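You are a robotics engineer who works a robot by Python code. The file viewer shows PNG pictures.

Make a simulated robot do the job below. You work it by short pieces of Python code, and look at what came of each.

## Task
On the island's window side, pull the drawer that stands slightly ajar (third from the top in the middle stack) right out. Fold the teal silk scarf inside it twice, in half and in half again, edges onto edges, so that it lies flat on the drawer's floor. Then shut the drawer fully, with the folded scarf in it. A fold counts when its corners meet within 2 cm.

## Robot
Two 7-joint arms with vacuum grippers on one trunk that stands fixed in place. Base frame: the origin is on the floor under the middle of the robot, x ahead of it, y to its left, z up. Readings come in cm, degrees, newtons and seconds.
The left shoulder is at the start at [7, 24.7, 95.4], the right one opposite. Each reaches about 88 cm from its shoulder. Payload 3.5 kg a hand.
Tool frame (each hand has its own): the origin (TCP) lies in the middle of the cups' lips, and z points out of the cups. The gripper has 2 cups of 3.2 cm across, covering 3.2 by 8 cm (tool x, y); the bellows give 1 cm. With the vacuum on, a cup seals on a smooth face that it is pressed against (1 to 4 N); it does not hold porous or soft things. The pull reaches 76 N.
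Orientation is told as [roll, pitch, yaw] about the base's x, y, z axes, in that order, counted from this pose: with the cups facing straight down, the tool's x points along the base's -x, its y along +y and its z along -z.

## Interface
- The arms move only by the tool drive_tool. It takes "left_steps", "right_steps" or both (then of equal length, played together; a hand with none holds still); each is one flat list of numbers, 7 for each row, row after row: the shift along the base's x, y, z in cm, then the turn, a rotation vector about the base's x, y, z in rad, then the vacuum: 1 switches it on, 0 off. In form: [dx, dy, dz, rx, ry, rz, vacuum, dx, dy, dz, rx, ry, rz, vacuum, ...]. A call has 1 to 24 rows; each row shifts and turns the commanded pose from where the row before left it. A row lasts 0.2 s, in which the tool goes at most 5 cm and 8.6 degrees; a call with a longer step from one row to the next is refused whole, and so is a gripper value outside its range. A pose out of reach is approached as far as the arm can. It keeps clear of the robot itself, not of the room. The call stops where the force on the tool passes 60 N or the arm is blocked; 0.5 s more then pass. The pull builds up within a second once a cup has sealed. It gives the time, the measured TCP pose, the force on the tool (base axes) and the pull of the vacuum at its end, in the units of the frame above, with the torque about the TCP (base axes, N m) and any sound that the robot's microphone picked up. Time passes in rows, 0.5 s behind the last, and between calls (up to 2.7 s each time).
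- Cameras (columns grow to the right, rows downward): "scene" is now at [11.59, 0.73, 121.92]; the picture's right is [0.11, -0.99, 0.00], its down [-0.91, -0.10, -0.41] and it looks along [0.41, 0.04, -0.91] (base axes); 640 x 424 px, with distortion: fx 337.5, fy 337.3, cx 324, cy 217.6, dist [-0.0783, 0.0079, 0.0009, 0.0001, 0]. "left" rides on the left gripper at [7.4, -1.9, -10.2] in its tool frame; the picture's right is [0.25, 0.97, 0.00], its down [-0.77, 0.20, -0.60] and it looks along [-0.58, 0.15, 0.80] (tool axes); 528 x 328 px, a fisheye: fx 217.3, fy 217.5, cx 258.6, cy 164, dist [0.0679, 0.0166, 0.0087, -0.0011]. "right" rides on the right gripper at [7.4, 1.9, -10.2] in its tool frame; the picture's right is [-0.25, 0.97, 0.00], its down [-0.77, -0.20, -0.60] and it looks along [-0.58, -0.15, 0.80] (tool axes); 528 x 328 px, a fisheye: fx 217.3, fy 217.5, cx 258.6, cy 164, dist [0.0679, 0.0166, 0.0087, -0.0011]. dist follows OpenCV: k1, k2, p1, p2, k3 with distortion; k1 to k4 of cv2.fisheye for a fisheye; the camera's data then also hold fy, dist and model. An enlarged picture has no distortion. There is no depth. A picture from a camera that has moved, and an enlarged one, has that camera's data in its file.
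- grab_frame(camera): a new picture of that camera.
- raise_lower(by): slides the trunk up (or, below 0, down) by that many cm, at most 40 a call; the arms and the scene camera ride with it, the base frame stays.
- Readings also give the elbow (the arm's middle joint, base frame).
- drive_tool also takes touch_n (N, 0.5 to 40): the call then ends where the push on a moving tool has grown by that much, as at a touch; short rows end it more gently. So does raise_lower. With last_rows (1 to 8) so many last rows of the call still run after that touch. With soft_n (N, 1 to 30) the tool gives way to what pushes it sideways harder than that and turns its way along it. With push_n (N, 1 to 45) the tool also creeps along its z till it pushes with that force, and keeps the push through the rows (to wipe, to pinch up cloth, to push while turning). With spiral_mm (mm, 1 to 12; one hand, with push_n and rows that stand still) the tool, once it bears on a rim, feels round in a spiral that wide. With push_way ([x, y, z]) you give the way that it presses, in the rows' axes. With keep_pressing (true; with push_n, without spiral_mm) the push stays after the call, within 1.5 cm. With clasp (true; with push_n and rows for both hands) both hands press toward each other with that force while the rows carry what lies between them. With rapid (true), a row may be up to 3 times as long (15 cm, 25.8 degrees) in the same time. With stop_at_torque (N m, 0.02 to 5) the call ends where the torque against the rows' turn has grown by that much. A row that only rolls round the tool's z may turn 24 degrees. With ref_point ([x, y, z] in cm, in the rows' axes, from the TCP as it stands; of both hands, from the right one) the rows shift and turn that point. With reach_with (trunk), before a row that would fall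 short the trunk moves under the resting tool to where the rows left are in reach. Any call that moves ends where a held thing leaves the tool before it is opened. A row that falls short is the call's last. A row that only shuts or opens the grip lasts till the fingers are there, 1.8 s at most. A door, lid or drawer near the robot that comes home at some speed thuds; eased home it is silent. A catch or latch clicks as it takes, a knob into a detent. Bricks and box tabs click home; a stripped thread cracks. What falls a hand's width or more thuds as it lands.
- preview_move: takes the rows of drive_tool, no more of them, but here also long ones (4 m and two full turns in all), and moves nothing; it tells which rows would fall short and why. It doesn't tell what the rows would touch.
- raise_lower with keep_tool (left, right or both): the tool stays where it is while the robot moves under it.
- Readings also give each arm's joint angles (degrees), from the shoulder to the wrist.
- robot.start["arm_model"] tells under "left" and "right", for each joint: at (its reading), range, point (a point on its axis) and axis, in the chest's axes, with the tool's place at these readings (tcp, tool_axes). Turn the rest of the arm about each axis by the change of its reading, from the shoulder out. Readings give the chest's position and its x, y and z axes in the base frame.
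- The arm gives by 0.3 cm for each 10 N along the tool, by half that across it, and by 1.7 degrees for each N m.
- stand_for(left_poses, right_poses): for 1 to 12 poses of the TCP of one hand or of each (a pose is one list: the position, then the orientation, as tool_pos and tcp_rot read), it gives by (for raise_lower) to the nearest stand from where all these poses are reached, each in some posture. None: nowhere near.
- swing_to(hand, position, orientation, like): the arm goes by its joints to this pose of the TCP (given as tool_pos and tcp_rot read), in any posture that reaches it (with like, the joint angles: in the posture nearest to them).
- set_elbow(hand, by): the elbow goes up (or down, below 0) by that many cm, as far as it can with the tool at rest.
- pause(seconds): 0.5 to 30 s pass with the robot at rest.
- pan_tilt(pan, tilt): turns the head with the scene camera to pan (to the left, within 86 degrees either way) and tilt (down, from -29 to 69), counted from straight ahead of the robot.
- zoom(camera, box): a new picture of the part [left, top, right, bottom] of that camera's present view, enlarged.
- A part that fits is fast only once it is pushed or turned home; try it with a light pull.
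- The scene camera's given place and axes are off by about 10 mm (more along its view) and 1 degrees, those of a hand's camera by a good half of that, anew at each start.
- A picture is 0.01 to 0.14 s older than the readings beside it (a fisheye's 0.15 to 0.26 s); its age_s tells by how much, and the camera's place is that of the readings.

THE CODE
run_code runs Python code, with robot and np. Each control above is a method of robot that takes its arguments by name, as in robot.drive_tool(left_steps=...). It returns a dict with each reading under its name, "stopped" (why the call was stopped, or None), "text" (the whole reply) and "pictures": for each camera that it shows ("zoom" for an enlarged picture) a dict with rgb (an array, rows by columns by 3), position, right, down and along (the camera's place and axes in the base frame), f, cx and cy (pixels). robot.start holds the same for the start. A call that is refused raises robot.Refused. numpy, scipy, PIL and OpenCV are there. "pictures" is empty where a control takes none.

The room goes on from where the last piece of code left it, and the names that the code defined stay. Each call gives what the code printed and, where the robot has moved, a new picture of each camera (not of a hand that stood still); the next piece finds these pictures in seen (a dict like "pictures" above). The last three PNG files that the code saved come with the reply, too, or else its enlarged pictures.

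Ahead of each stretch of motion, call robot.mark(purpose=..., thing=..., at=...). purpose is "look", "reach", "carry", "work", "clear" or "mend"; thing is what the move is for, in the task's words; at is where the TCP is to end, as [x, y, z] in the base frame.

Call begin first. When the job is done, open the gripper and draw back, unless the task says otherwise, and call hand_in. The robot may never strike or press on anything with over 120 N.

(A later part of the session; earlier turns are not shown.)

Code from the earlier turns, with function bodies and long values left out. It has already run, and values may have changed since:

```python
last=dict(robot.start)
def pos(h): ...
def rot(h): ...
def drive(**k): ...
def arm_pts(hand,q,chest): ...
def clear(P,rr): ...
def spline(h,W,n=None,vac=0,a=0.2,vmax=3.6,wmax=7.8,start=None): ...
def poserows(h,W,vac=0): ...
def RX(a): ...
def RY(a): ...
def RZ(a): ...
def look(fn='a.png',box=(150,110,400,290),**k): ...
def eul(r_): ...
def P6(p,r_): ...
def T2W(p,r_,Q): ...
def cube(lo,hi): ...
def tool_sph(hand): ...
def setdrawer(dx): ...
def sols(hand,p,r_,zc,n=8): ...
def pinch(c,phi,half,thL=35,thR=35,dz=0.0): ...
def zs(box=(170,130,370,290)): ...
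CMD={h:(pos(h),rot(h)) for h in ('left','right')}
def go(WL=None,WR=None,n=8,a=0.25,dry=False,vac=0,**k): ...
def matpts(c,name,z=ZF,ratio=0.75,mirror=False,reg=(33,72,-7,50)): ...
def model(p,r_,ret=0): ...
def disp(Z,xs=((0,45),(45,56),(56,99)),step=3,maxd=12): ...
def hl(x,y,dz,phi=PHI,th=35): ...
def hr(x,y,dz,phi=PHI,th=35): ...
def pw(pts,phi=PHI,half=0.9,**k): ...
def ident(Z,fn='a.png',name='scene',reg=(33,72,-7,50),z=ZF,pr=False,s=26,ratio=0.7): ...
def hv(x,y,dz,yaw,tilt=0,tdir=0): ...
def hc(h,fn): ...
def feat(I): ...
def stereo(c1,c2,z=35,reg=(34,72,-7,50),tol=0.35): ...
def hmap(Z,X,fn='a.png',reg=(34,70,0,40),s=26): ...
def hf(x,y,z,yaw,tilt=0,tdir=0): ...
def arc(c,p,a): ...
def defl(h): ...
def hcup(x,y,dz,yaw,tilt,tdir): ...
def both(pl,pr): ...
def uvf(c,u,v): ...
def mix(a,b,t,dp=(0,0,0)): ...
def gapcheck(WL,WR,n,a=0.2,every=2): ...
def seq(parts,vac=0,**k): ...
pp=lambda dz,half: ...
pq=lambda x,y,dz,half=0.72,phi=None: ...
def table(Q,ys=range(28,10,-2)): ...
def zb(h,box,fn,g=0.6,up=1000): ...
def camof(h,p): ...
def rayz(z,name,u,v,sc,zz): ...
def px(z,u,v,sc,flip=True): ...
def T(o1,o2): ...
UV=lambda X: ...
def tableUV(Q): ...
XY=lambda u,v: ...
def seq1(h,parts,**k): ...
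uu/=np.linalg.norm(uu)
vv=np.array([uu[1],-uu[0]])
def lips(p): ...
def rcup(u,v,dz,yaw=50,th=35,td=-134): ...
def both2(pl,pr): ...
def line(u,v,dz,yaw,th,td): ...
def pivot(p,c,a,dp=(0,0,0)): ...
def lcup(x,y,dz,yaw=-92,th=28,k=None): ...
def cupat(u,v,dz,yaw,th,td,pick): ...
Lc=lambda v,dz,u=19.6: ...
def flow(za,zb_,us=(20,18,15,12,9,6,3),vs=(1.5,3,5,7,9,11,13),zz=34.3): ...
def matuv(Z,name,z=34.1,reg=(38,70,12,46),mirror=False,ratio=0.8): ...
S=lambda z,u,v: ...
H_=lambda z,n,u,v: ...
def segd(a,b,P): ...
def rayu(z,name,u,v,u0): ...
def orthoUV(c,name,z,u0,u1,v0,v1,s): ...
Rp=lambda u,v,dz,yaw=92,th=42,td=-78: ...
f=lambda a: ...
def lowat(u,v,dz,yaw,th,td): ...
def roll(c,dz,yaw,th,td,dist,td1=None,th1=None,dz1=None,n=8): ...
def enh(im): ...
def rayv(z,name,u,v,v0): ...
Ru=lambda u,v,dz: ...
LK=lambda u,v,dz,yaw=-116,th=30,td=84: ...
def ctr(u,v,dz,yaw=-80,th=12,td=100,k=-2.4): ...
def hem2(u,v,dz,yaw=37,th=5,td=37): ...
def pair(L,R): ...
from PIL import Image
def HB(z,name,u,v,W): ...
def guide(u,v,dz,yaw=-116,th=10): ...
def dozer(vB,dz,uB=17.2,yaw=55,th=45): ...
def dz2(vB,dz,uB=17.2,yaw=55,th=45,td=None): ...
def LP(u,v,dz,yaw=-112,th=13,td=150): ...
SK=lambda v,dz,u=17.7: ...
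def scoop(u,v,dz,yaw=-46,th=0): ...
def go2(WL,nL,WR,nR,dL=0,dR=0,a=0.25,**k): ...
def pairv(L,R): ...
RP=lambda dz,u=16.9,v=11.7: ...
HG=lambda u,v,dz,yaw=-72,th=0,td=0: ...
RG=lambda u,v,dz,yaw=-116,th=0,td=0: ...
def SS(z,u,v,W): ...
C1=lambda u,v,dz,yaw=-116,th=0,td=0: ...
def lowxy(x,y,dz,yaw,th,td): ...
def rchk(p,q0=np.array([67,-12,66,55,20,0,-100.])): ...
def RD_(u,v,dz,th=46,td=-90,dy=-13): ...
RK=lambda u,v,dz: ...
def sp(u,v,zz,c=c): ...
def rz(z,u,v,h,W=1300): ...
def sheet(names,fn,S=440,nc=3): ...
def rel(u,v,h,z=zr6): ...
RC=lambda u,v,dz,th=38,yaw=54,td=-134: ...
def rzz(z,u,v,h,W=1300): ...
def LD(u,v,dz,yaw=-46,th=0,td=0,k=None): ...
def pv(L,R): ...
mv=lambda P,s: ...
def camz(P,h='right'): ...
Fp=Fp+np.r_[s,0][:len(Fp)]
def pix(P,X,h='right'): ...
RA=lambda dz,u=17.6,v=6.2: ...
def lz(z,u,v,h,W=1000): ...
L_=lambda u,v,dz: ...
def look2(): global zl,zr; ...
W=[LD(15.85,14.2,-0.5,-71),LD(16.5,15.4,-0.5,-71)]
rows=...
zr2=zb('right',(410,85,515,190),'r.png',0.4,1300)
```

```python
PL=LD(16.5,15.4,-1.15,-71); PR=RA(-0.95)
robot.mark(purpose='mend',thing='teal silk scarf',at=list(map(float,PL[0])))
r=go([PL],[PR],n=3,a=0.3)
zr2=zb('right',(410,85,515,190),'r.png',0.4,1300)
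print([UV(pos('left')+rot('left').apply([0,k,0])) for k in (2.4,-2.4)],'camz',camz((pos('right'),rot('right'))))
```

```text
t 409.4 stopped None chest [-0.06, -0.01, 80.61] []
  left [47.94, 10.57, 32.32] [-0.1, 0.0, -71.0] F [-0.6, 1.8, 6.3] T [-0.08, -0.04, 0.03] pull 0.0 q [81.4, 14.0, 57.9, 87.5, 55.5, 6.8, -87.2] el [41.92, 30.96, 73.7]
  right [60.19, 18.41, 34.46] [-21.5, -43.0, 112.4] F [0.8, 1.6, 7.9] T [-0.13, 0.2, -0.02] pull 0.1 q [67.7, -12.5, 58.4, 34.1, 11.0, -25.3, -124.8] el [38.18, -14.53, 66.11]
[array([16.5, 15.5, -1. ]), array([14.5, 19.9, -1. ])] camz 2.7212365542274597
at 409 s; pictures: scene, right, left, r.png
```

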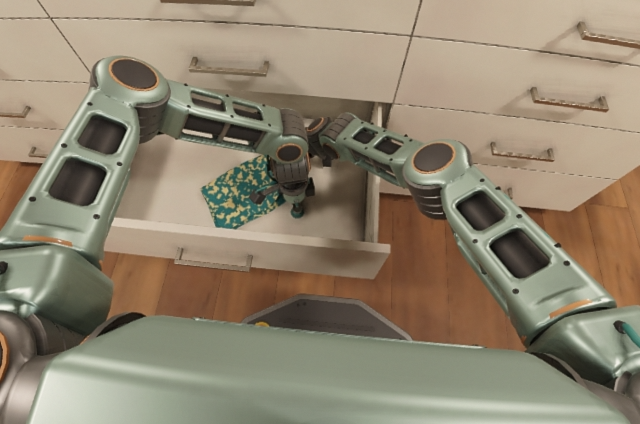

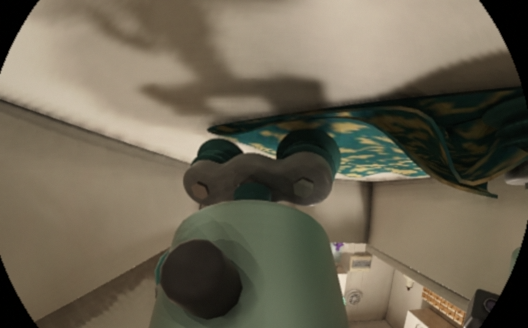

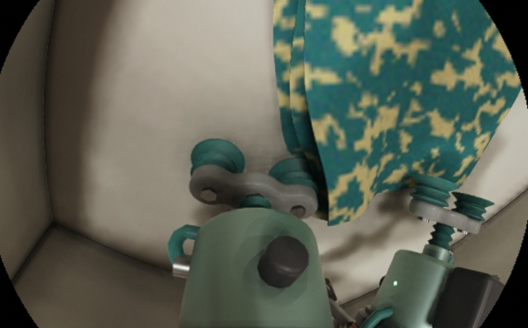

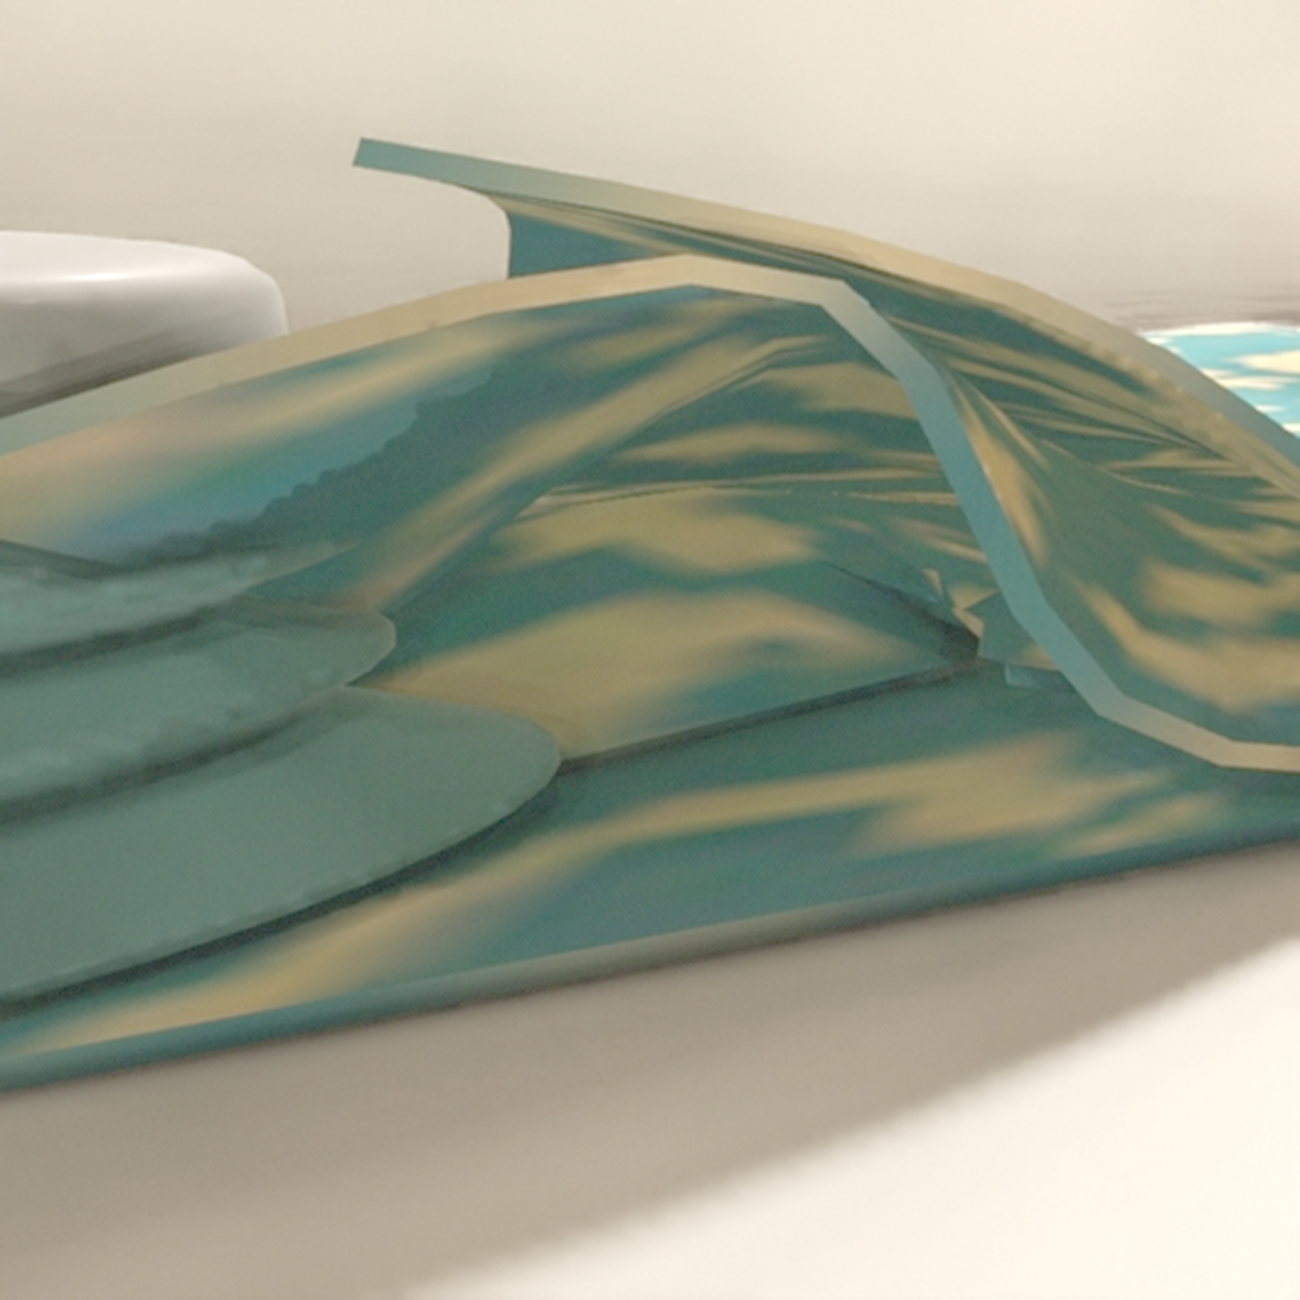

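```python
PL=LD(16.55,16.4,-1.25,-71)
robot.mark(purpose='mend',thing='teal silk scarf',at=list(map(float,PL[0])))
r=go([PL],None,n=2,a=0.3)
zr2=zb('right',(410,85,515,190),'r.png',0.4,1300); zl=zb('left',(250,70,400,210),'l.png',0.6,1000)
print([UV(pos('left')+rot('left').apply([0,k,0])) for k in (2.4,-2.4)],last['right_force'])
```

```text
t 410.1 stopped None chest [-0.0, 0.01, 80.67] []
  left [47.4, 9.87, 32.34] [-0.1, 0.0, -71.0] F [2.7, 3.5, 9.3] T [-0.1, 0.07, -0.03] pull 0.1 q [80.8, 13.7, 59.0, 88.1, 56.5, 7.8, -86.4] el [41.41, 30.51, 73.33]
[array([16.7, 16.4, -1. ]), array([14.6, 20.8, -1. ])] [0.5, 0.4, 8.0]
at 410 s; pictures: scene, left, r.png, l.png
```

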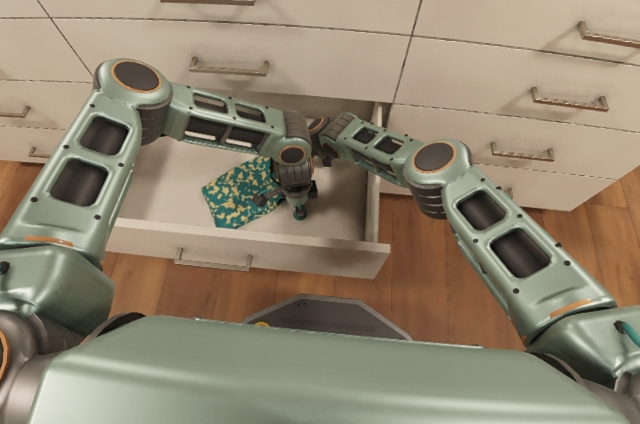

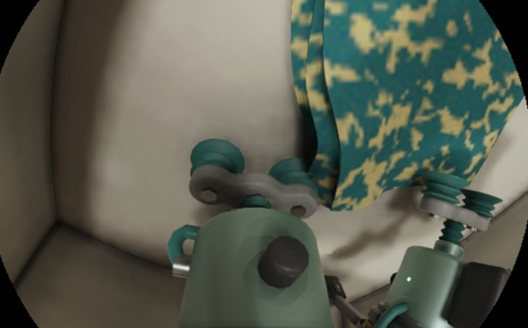

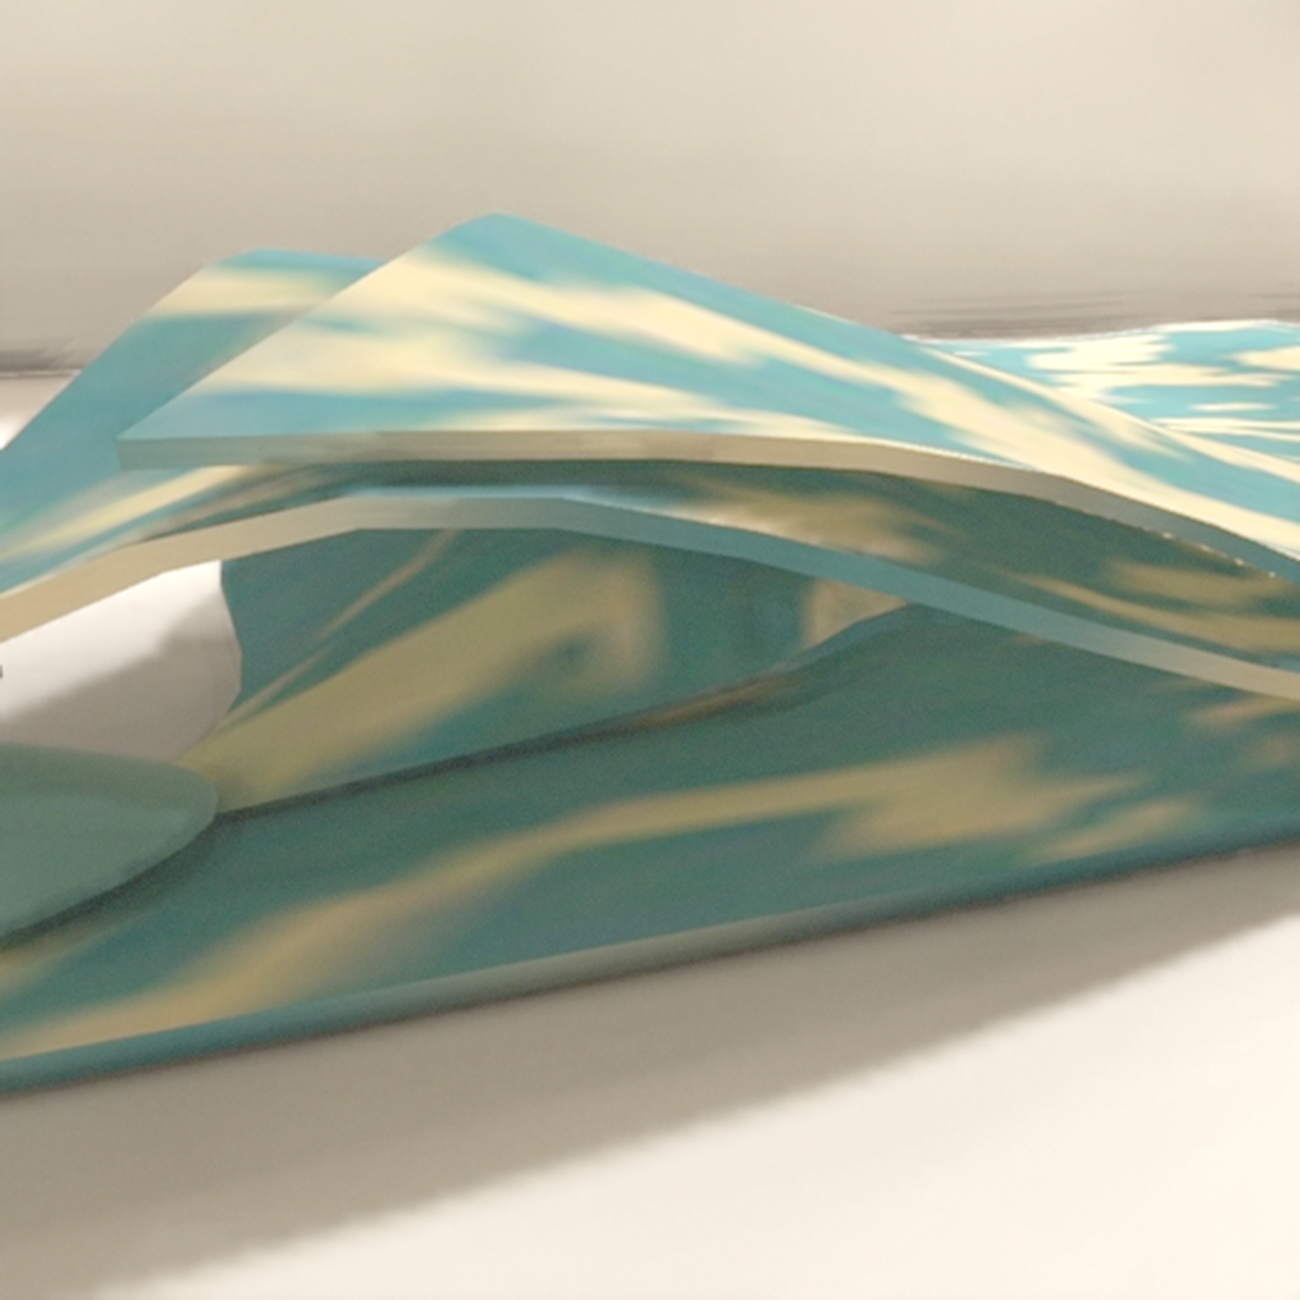

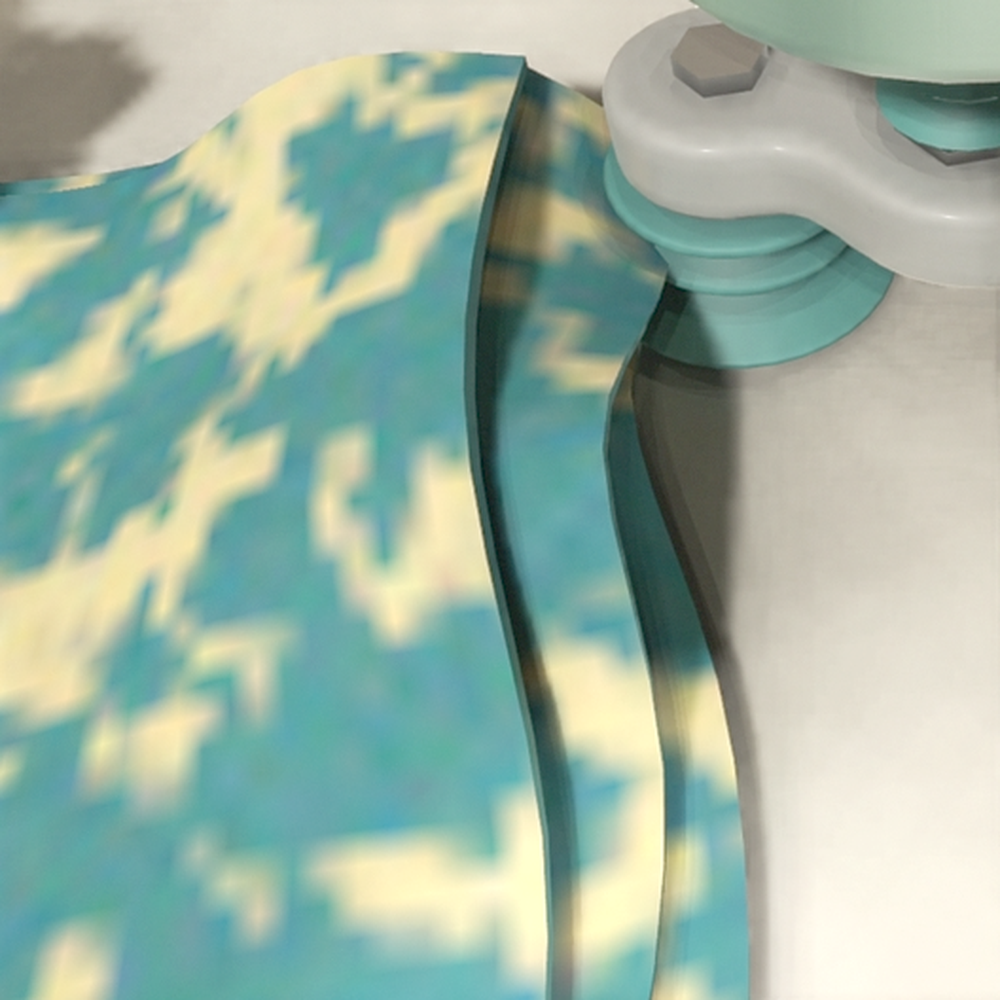

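```python
print('edge',[[rzz(zr2,*p,h) for h in (0.15,0.3)] for p in [(220,817),(640,722),(800,665),(925,612)]])
PL=LD(17.1,17.3,-1.25,-71); pair(PL,CMD['right'])
robot.mark(purpose='mend',thing='teal silk scarf',at=list(map(float,PL[0])))
r=go([PL],None,n=2,a=0.3)
zr2=zb('right',(410,85,522,190),'r.png',0.4,1300); zl=zb('left',(250,70,400,210),'l.png',0.6,1000)
print([UV(pos('left')+rot('left').apply([0,k,0])) for k in (2.4,-2.4)],last['right_force'])
```

```text
edge [[[15.83, 14.89], [16.3, 14.78]], [[15.15, 13.82], [15.65, 13.75]], [[14.32, 13.3], [14.86, 13.26]], [[13.25, 12.79], [13.84, 12.77]]]
gap 2.1 (29, 26) L (6.0, 'front', 9) [ 81.  12.  59.  88.  57.   8. -85.] 0.0 R (3.2, 'wallR', 10) [  68.  -12.   58.   35.   11.  -24. -125.] 0.0
t 411.2 stopped None chest [-0.01, -0.0, 80.67] []
  left [46.83, 8.78, 32.2] [-0.1, 0.0, -71.0] F [0.7, 2.2, 7.5] T [-0.04, 0.01, 0.0] pull 0.0 q [80.6, 12.2, 59.2, 87.9, 56.8, 8.0, -85.1] el [41.6, 29.83, 73.4]
[array([17.1, 17.6, -1.1]), array([15. , 21.9, -1.1])] [-0.2, 0.1, 7.0]
at 411 s; pictures: scene, left, r.png, l.png
```

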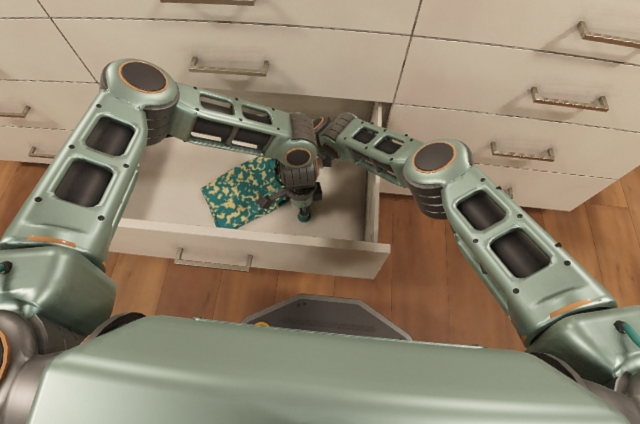

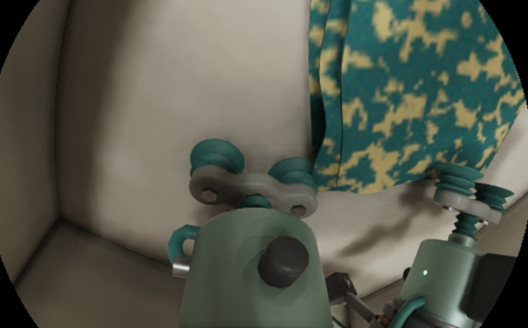

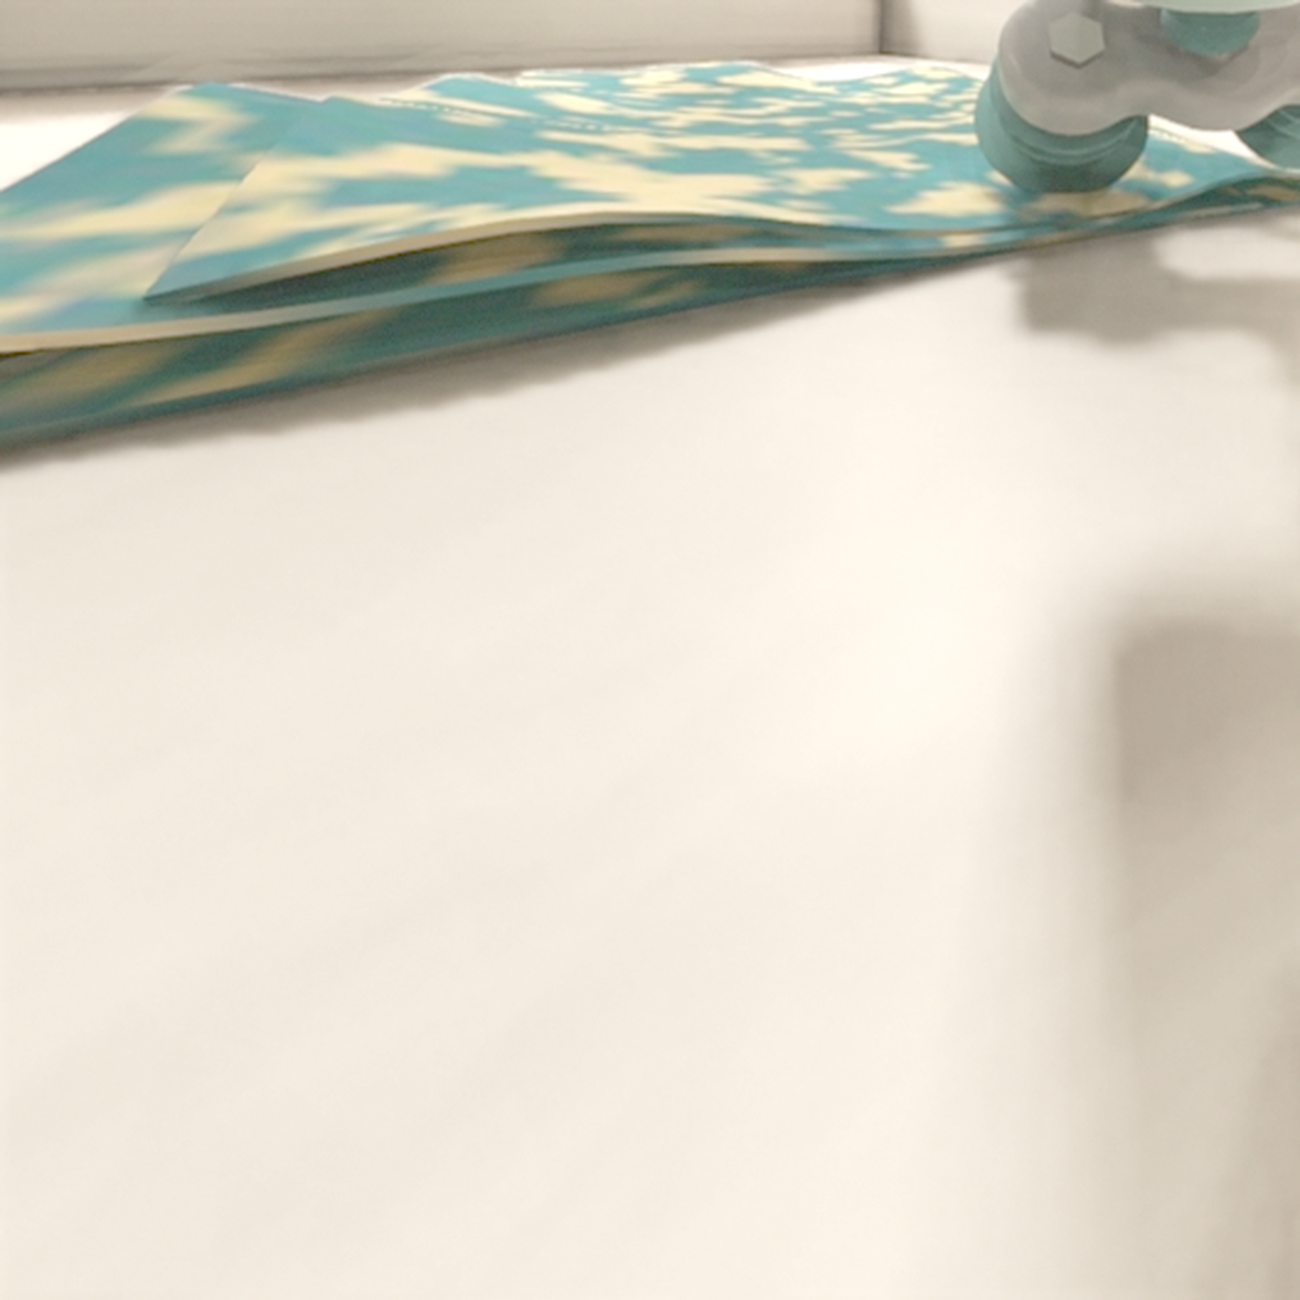

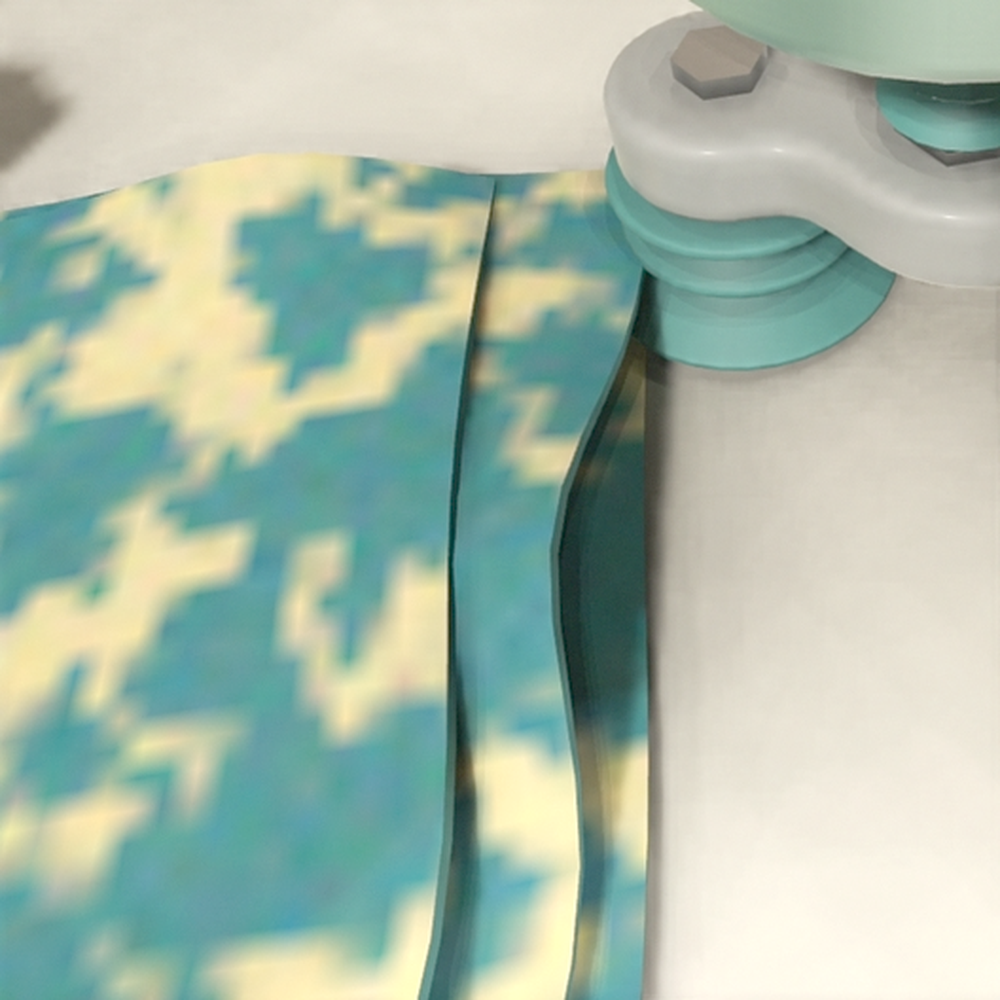

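```python
zr3=zb('right',(440,70,522,140),'r.png',0.33,1300)
print('BL hem',[lz(zl,*p,0.2) for p in [(648,990),(648,750),(646,550),(645,400),(643,350)]])
print('BR hem',[lz(zl,*p,h) for p,h in [((642,275),0.7),((555,550),1.5)]],'TR',lz(zl,495,180,0.8))
```

```text
BL hem [[10.23, 16.2], [11.98, 16.25], [13.8, 16.29], [15.44, 16.33], [16.06, 16.33]]
BR hem [[16.62, 16.44], [13.21, 15.84]] TR [18.15, 14.95]
at 411 s; pictures: r.png
```

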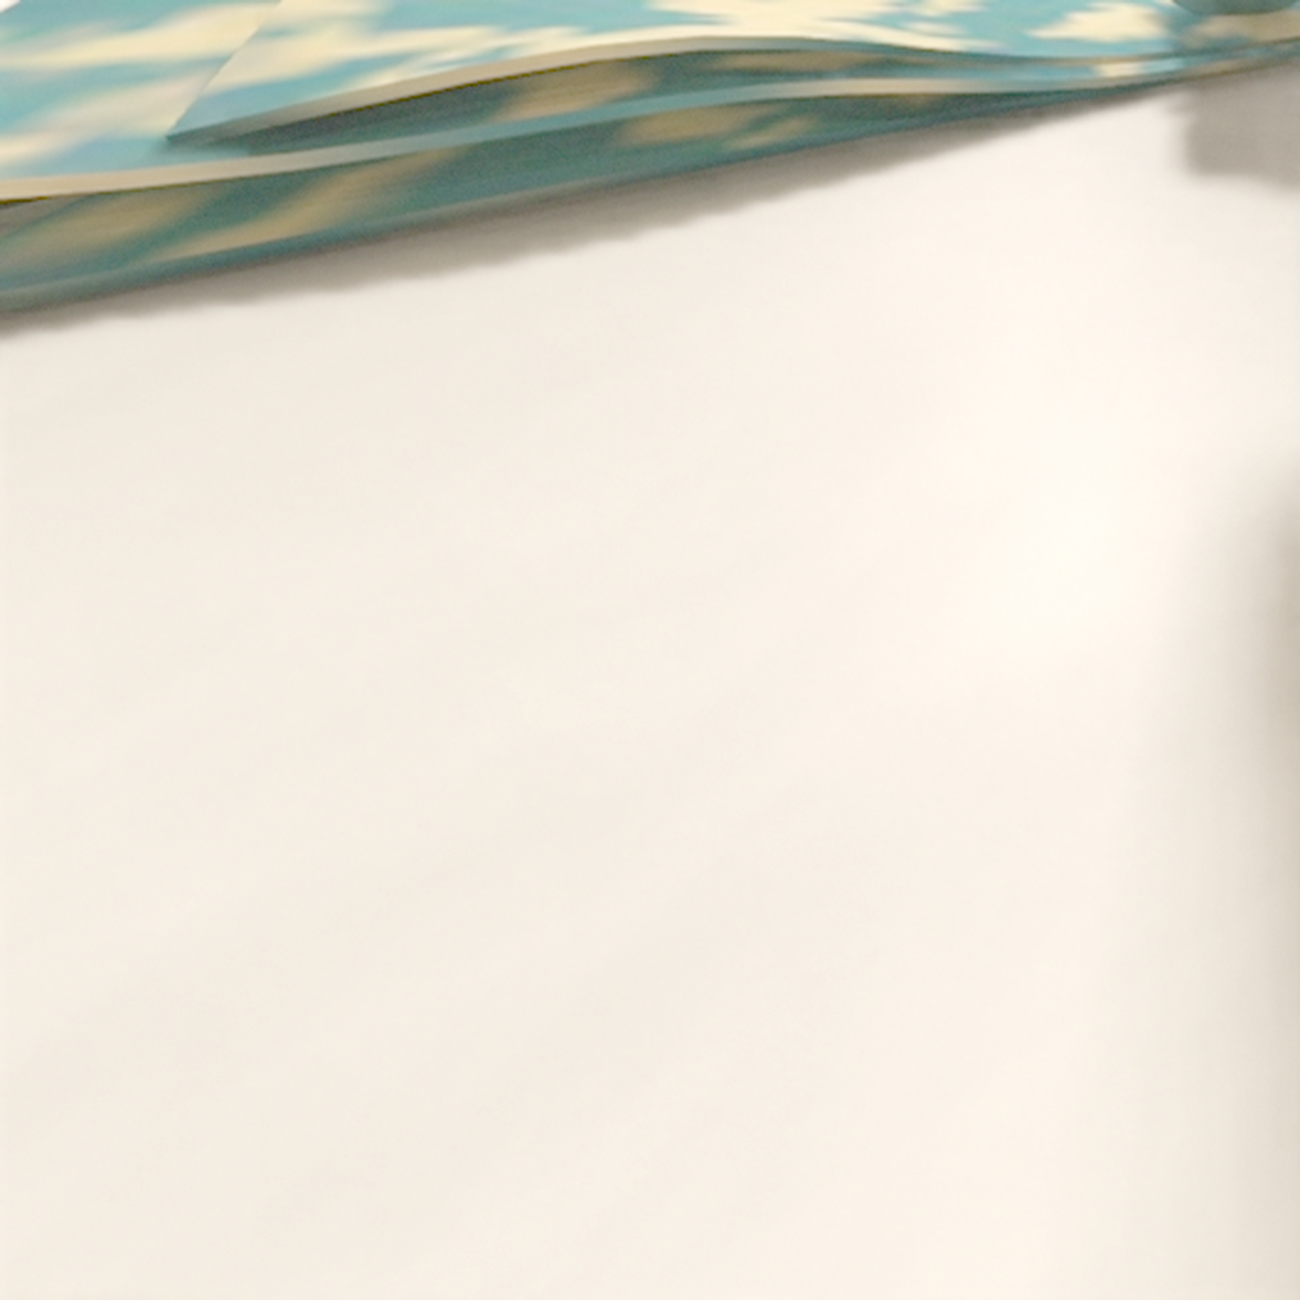

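```python
WL=[LD(17.1,17.35,-0.3,-71),LD(17.05,17.6,0.35,-71),LD(16.6,19.2,0.7,-73),LD(15.8,20.0,1.6,-76)]
gapcheck(WL,[RA(-0.4)],8,a=0.25,every=2)
robot.mark(purpose='clear',thing='teal silk scarf',at=list(map(float,WL[-1][0])))
r=go(WL,[RA(-0.4)],n=8,a=0.25)
zr2=zb('right',(440,70,526,160),'r.png',0.4,1300); zl=zb('left',(300,90,430,220),'l.png',0.6,1200)
```

```text
2 [47.   8.9 33. ] [60.1 18.4 34.4] gap 2.1 (6.0, 'front', 9) (3.3, 'wallR', 10) err 0.0 0.0
4 [46.2  8.4 33.9] [60.1 18.4 34.6] gap 2.4 (5.2, 'front', 9) (3.4, 'wallR', 10) err 0.0 0.0
6 [44.8  8.1 34.4] [60.1 18.4 34.7] gap 3.0 (4.1, 'front', 9) (3.5, 'wallR', 10) err 0.0 0.0
8 [44.2  8.2 35. ] [60.1 18.4 34.8] gap 3.5 (3.7, 'front', 9) (3.6, 'wallR', 10) err 0.0 0.0
every row is in reach
t 413.3 stopped None chest [-0.0, -0.13, 80.26] []
  left [44.0, 8.25, 34.82] [0.3, -0.1, -76.0] F [0.0, 0.8, 0.6] T [0.03, 0.03, 0.01] pull 0.0 q [83.7, 13.2, 60.0, 97.7, 59.4, 10.3, -82.5] el [41.77, 30.2, 74.8]
  right [60.07, 18.27, 35.03] [-21.8, -42.9, 112.6] F [-0.7, -0.1, 3.1] T [-0.05, 0.06, 0.01] pull 0.1 q [69.2, -11.1, 58.9, 37.8, 11.3, -23.3, -124.4] el [38.79, -15.16, 66.32]
at 413 s; pictures: scene, right, left, r.png, l.png
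```

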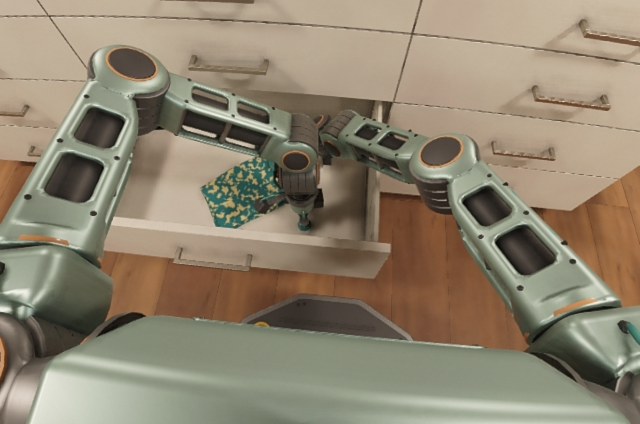

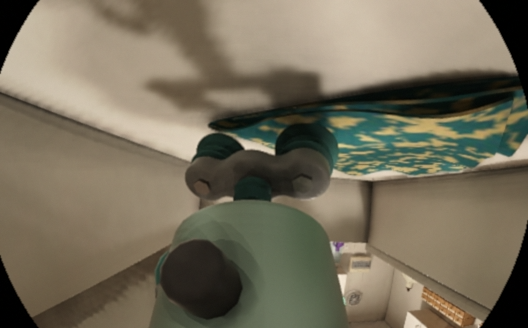

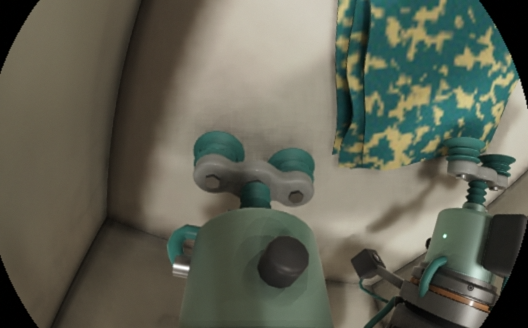

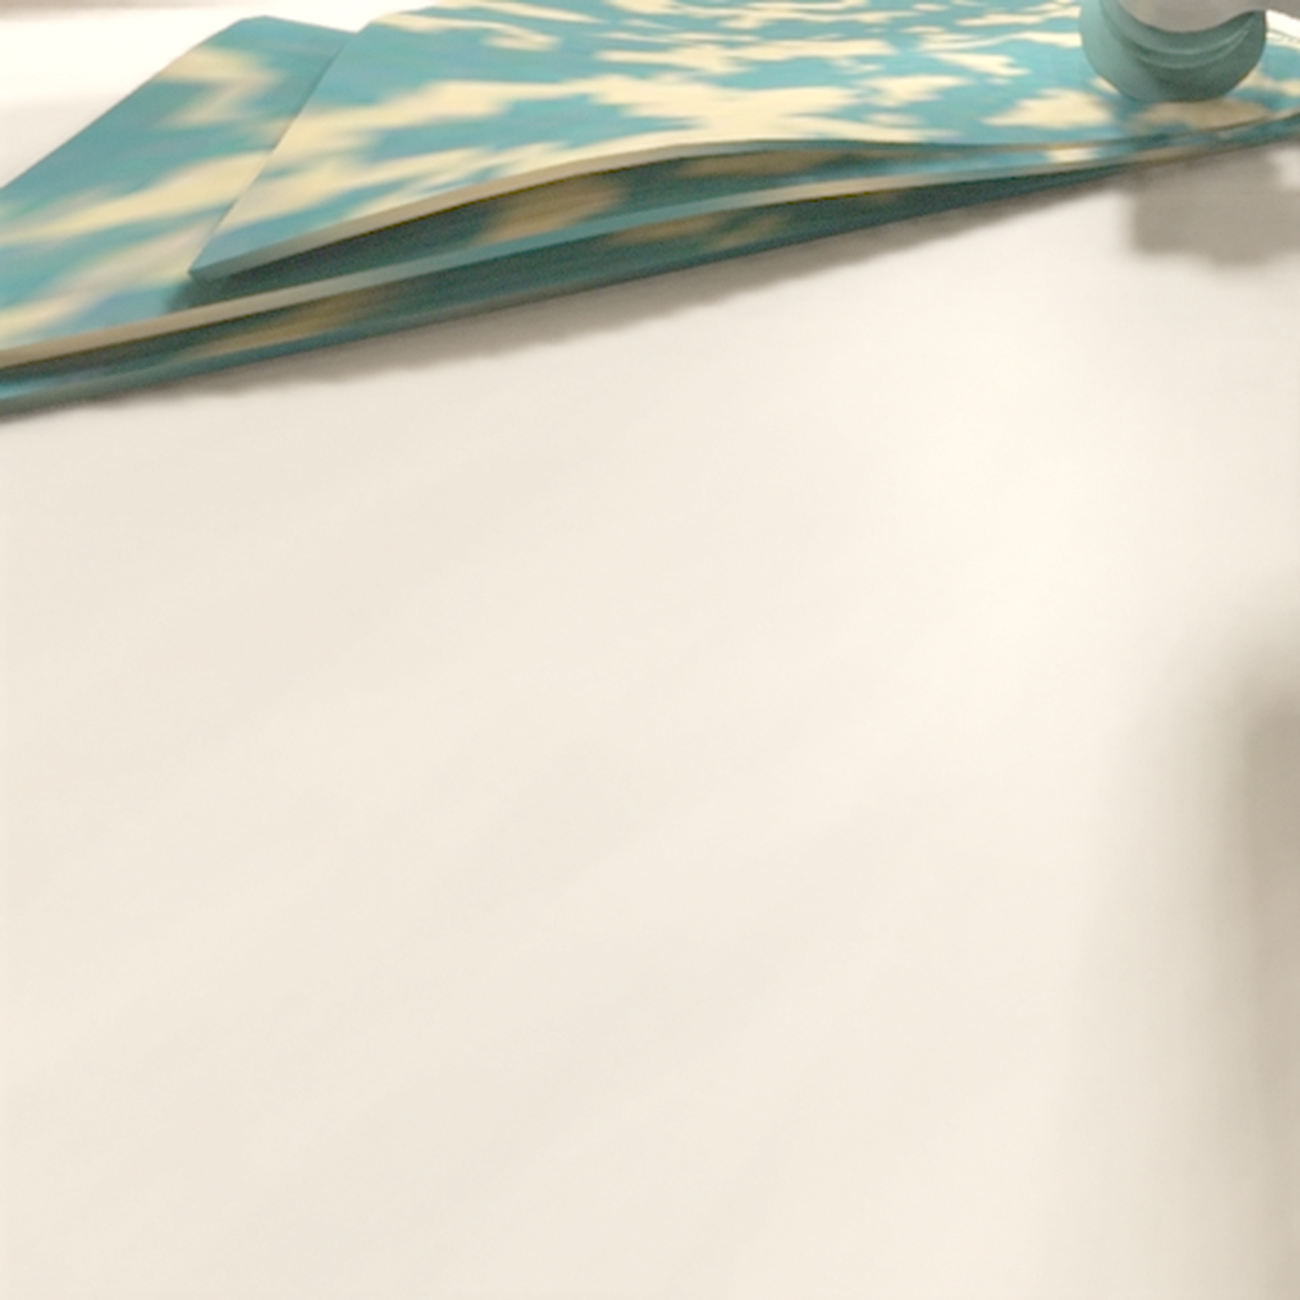

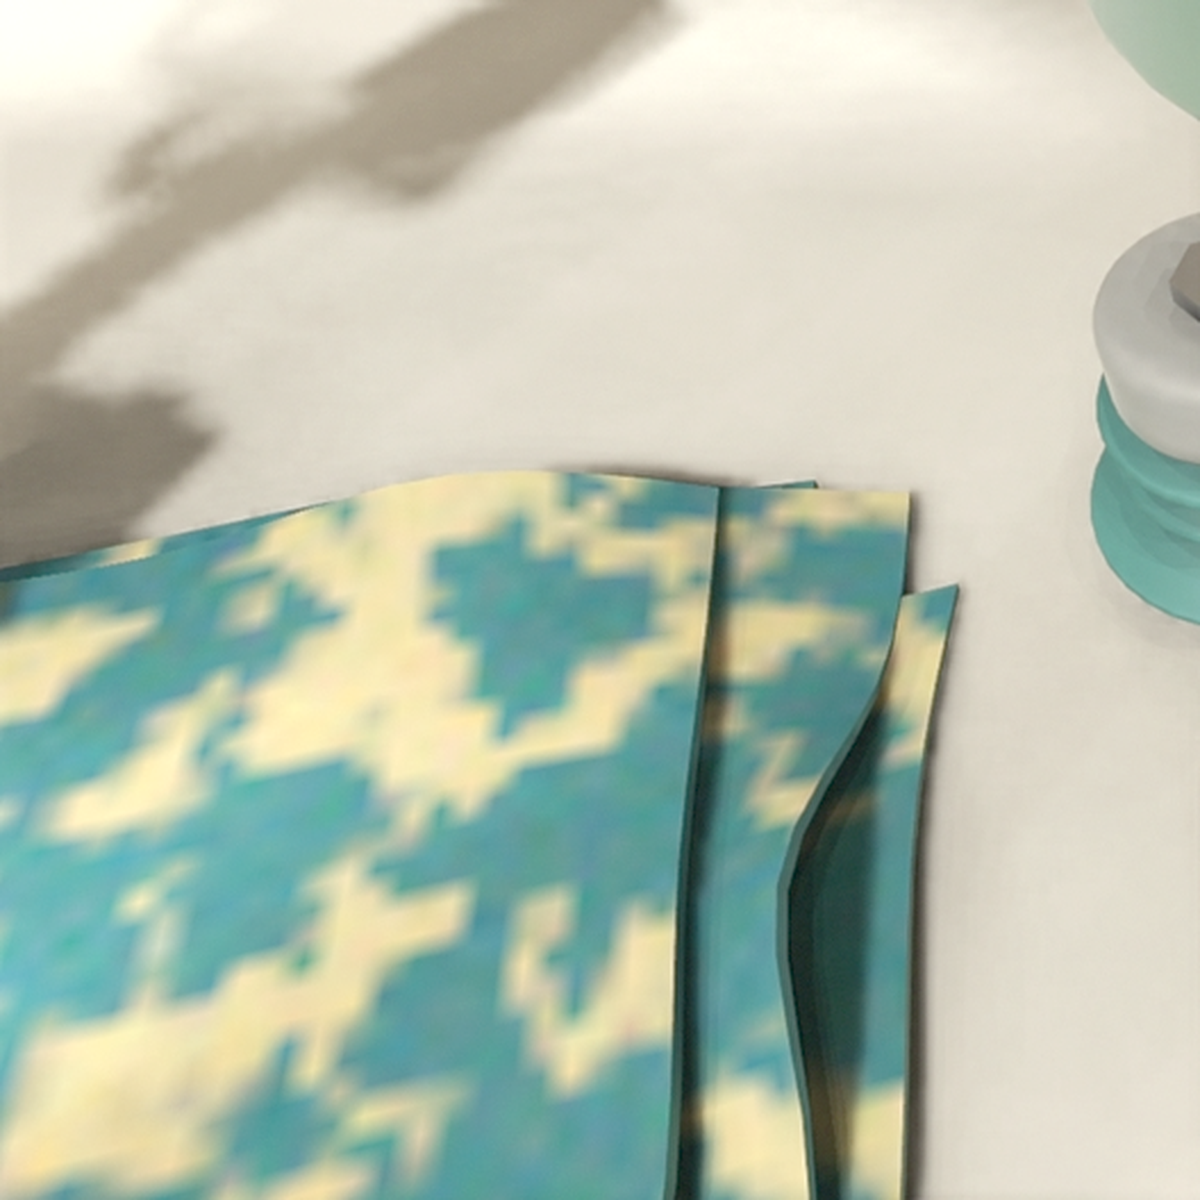

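```python
def X_(z,name,u,v,h,W): return rayz(z,name,u,v,W/z['rgb'].shape[1],33.3+h)
def tips(C):
    for k,X in C.items(): print(k,np.round([(X[:2]-Fp[:2])@uu,(X[:2]-Fp[:2])@vv,X[2]-33.3],2),end='  ')
    ks=list(C); print(); print({a+'-'+b:round(float(np.linalg.norm(C[a]-C[b])),2) for i,a in enumerate(ks) for b in ks[i+1:]})
X,e=T(HB(zl,'left',718,487,1200),HB(zr2,'right',190,273,1300)); print(UV(X),e)
tips({'TR':X_(zl,'left',718,487,0.6,1200),'BR':X_(zl,'left',909,492,0.3,1200),'BL':X_(zl,'left',958,586,0.1,1200),'TL':X_(zl,'left',815,482,0.08,1200)})
```

```text
[18.1 14.7  0.7] 0.03277662156675321
TR [18.2  14.74  0.6 ]  BR [17.88 16.52  0.3 ]  BL [16.71 16.9   0.1 ]  TL [18.48 15.51  0.08]  
{'TR-BR': 1.83, 'TR-BL': 2.67, 'TR-TL': 0.97, 'BR-BL': 1.25, 'BR-TL': 1.2, 'BL-TL': 2.25}
at 413 s; pictures: none, as the robot has not moved
```

```python
RF=lambda u,v,dz,yaw=110,th=0,td=0: LD(u,v,dz,yaw,th,td)
LKa=lambda dz,u=-1.6,v=12.8: C1(u,v,dz,-114)
for yaw in (95,110,125):
    for c in [(14.3,17.0),(15.6,16.5),(14.3,19)]:
        print(yaw,c,end=' '); pair(LKa(-0.5),RF(*c,-0.4,yaw))
P=LKa(0); print([UV(P[0]+P[1].apply([0,k,0])) for k in (2.4,-2.4)],P[0])
print(robot.stand_for(right_poses=[list(map(float,RF(14.3,17,-0.4)[0]))+[0,0,110]]))
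print(robot.start['arm_model']['right'][6] if isinstance(robot.start['arm_model']['right'],list) else {k:(v if k!='joints' else [j['range'] for j in v]) for k,v in robot.start['arm_model']['right'].items()})
```

```text
95 (14.3, 17.0) gap 3.7 (11, 11) L (2.9, 'front', 17) [  89.   35.   45.  107.   46.   13. -136.] 0.0 R (6.2, 'front', 16) [ 82. -22.  51.  63.  54.  -9. -95.] 0.0
95 (15.6, 16.5) gap 5.0 (11, 11) L (2.9, 'front', 17) [  89.   35.   45.  107.   46.   13. -136.] 0.0 R (7.5, 'front', 16) [ 82. -21.  50.  61.  54. -10. -97.] 0.0
95 (14.3, 19) gap 4.3 (11, 11) L (2.9, 'front', 17) [  89.   35.   45.  107.   46.   13. -136.] 0.0 R (4.9, 'front', 17) [ 83. -19.  51.  70.  53.  -6. -92.] 0.0
110 (14.3, 17.0) gap 4.0 (11, 11) L (2.9, 'front', 17) [  89.   35.   45.  107.   46.   13. -136.] 0.0 R (6.3, 'front', 16) [  84.  -22.   47.   65.   50.  -11. -107.] 0.0
110 (15.6, 16.5) gap 5.2 (11, 11) L (2.9, 'front', 17) [  89.   35.   45.  107.   46.   13. -136.] 0.0 R (7.0, 'wallR', 9) [  84.  -22.   46.   63.   50.  -12. -108.] 0.0
110 (14.3, 19) gap 4.8 (11, 11) L (2.9, 'front', 17) [  89.   35.   45.  107.   46.   13. -136.] 0.0 R (5.0, 'front', 16) [  85.  -20.   48.   72.   49.   -8. -104.] 0.0
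125 (14.3, 17.0) gap 4.7 (11, 11) L (2.9, 'front', 17) [  89.   35.   45.  107.   46.   13. -136.] 0.0 R (6.5, 'front', 16) [  87.  -23.   43.   67.   46.  -13. -118.] 0.0
125 (15.6, 16.5) gap 5.8 (11, 11) L (2.9, 'front', 17) [  89.   35.   45.  107.   46.   13. -136.] 0.0 R (7.0, 'wallR', 9) [  87.  -22.   42.   65.   45.  -15. -120.] 0.0
125 (14.3, 19) gap 5.7 (11, 11) L (2.9, 'front', 17) [  89.   35.   45.  107.   46.   13. -136.] 0.0 R (5.2, 'front', 16) [  88.  -21.   44.   73.   45.  -10. -116.] 0.0
[array([ 2.8, 11. ,  0.1]), array([-1.6, 12.8,  0.1])] [41.81 25.35 33.4 ]
{'stopped': None, 'text': 'by: None', 'by': None, 'pictures': {}}
{'at': [106.71, -8.47, 62.28, 77.02, 63.84, -22.68, -3.29], 'range': [[-66.0, 170.0], [-23.0, 147.0], [-147.0, 147.0], [2.0, 144.0], [-84.0, 84.0], [-115.0, 115.0], [-172.0, 172.0]], 'point': [[6.98, -17.44, 0.0], [6.98, -24.69, 0.0], [17.14, -23.11, 3.05], [40.85, -16.71, 8.67], [49.39, 5.82, -0.54], [52.38, 5.65, -7.71], [52.38, 5.65, -13.21]], 'axis': [[0.0, -1.0, -0.0002], [0.2877, 0.0002, -0.9577], [0.9473, 0.1472, 0.2846], [-0.3203, 0.4599, 0.8282], [-0.9211, 0.0533, -0.3858], [-0.0576, -0.9983, -0.0003], [0.0001, 0.0003, -1.0]], 'slides': [False, False, False, False, False, False, False], 'tcp': [52.38, 5.65, -26.71], 'tool_axes': [[-1.0, 0.0002, -0.0001], [0.0002, 1.0, 0.0003], [0.0001, 0.0003, -1.0]]}
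at 413 s; pictures: scene
```

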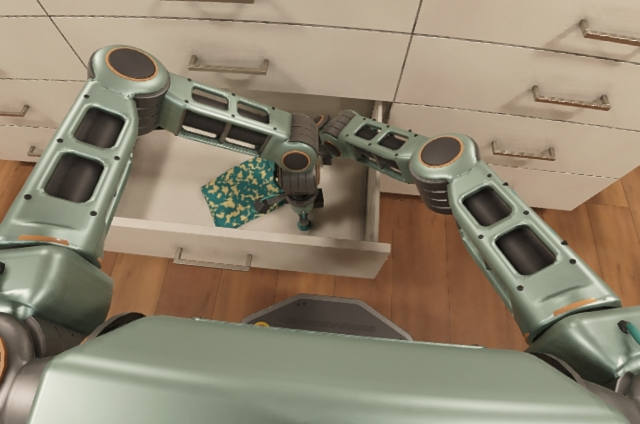

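```python
z49=zs((190,135,330,235))
Image.fromarray(z49['rgb']).resize((1100,int(1100*z49['rgb'].shape[0]/z49['rgb'].shape[1]))).save('s.png')
zl=zb('left',(300,90,430,220),'l.png',0.6,1200)
zw=zb('left',(120,20,470,300),'lw.png',0.6,1200)
```

```text
at 413 s; pictures: s.png, l.png, lw.png
```

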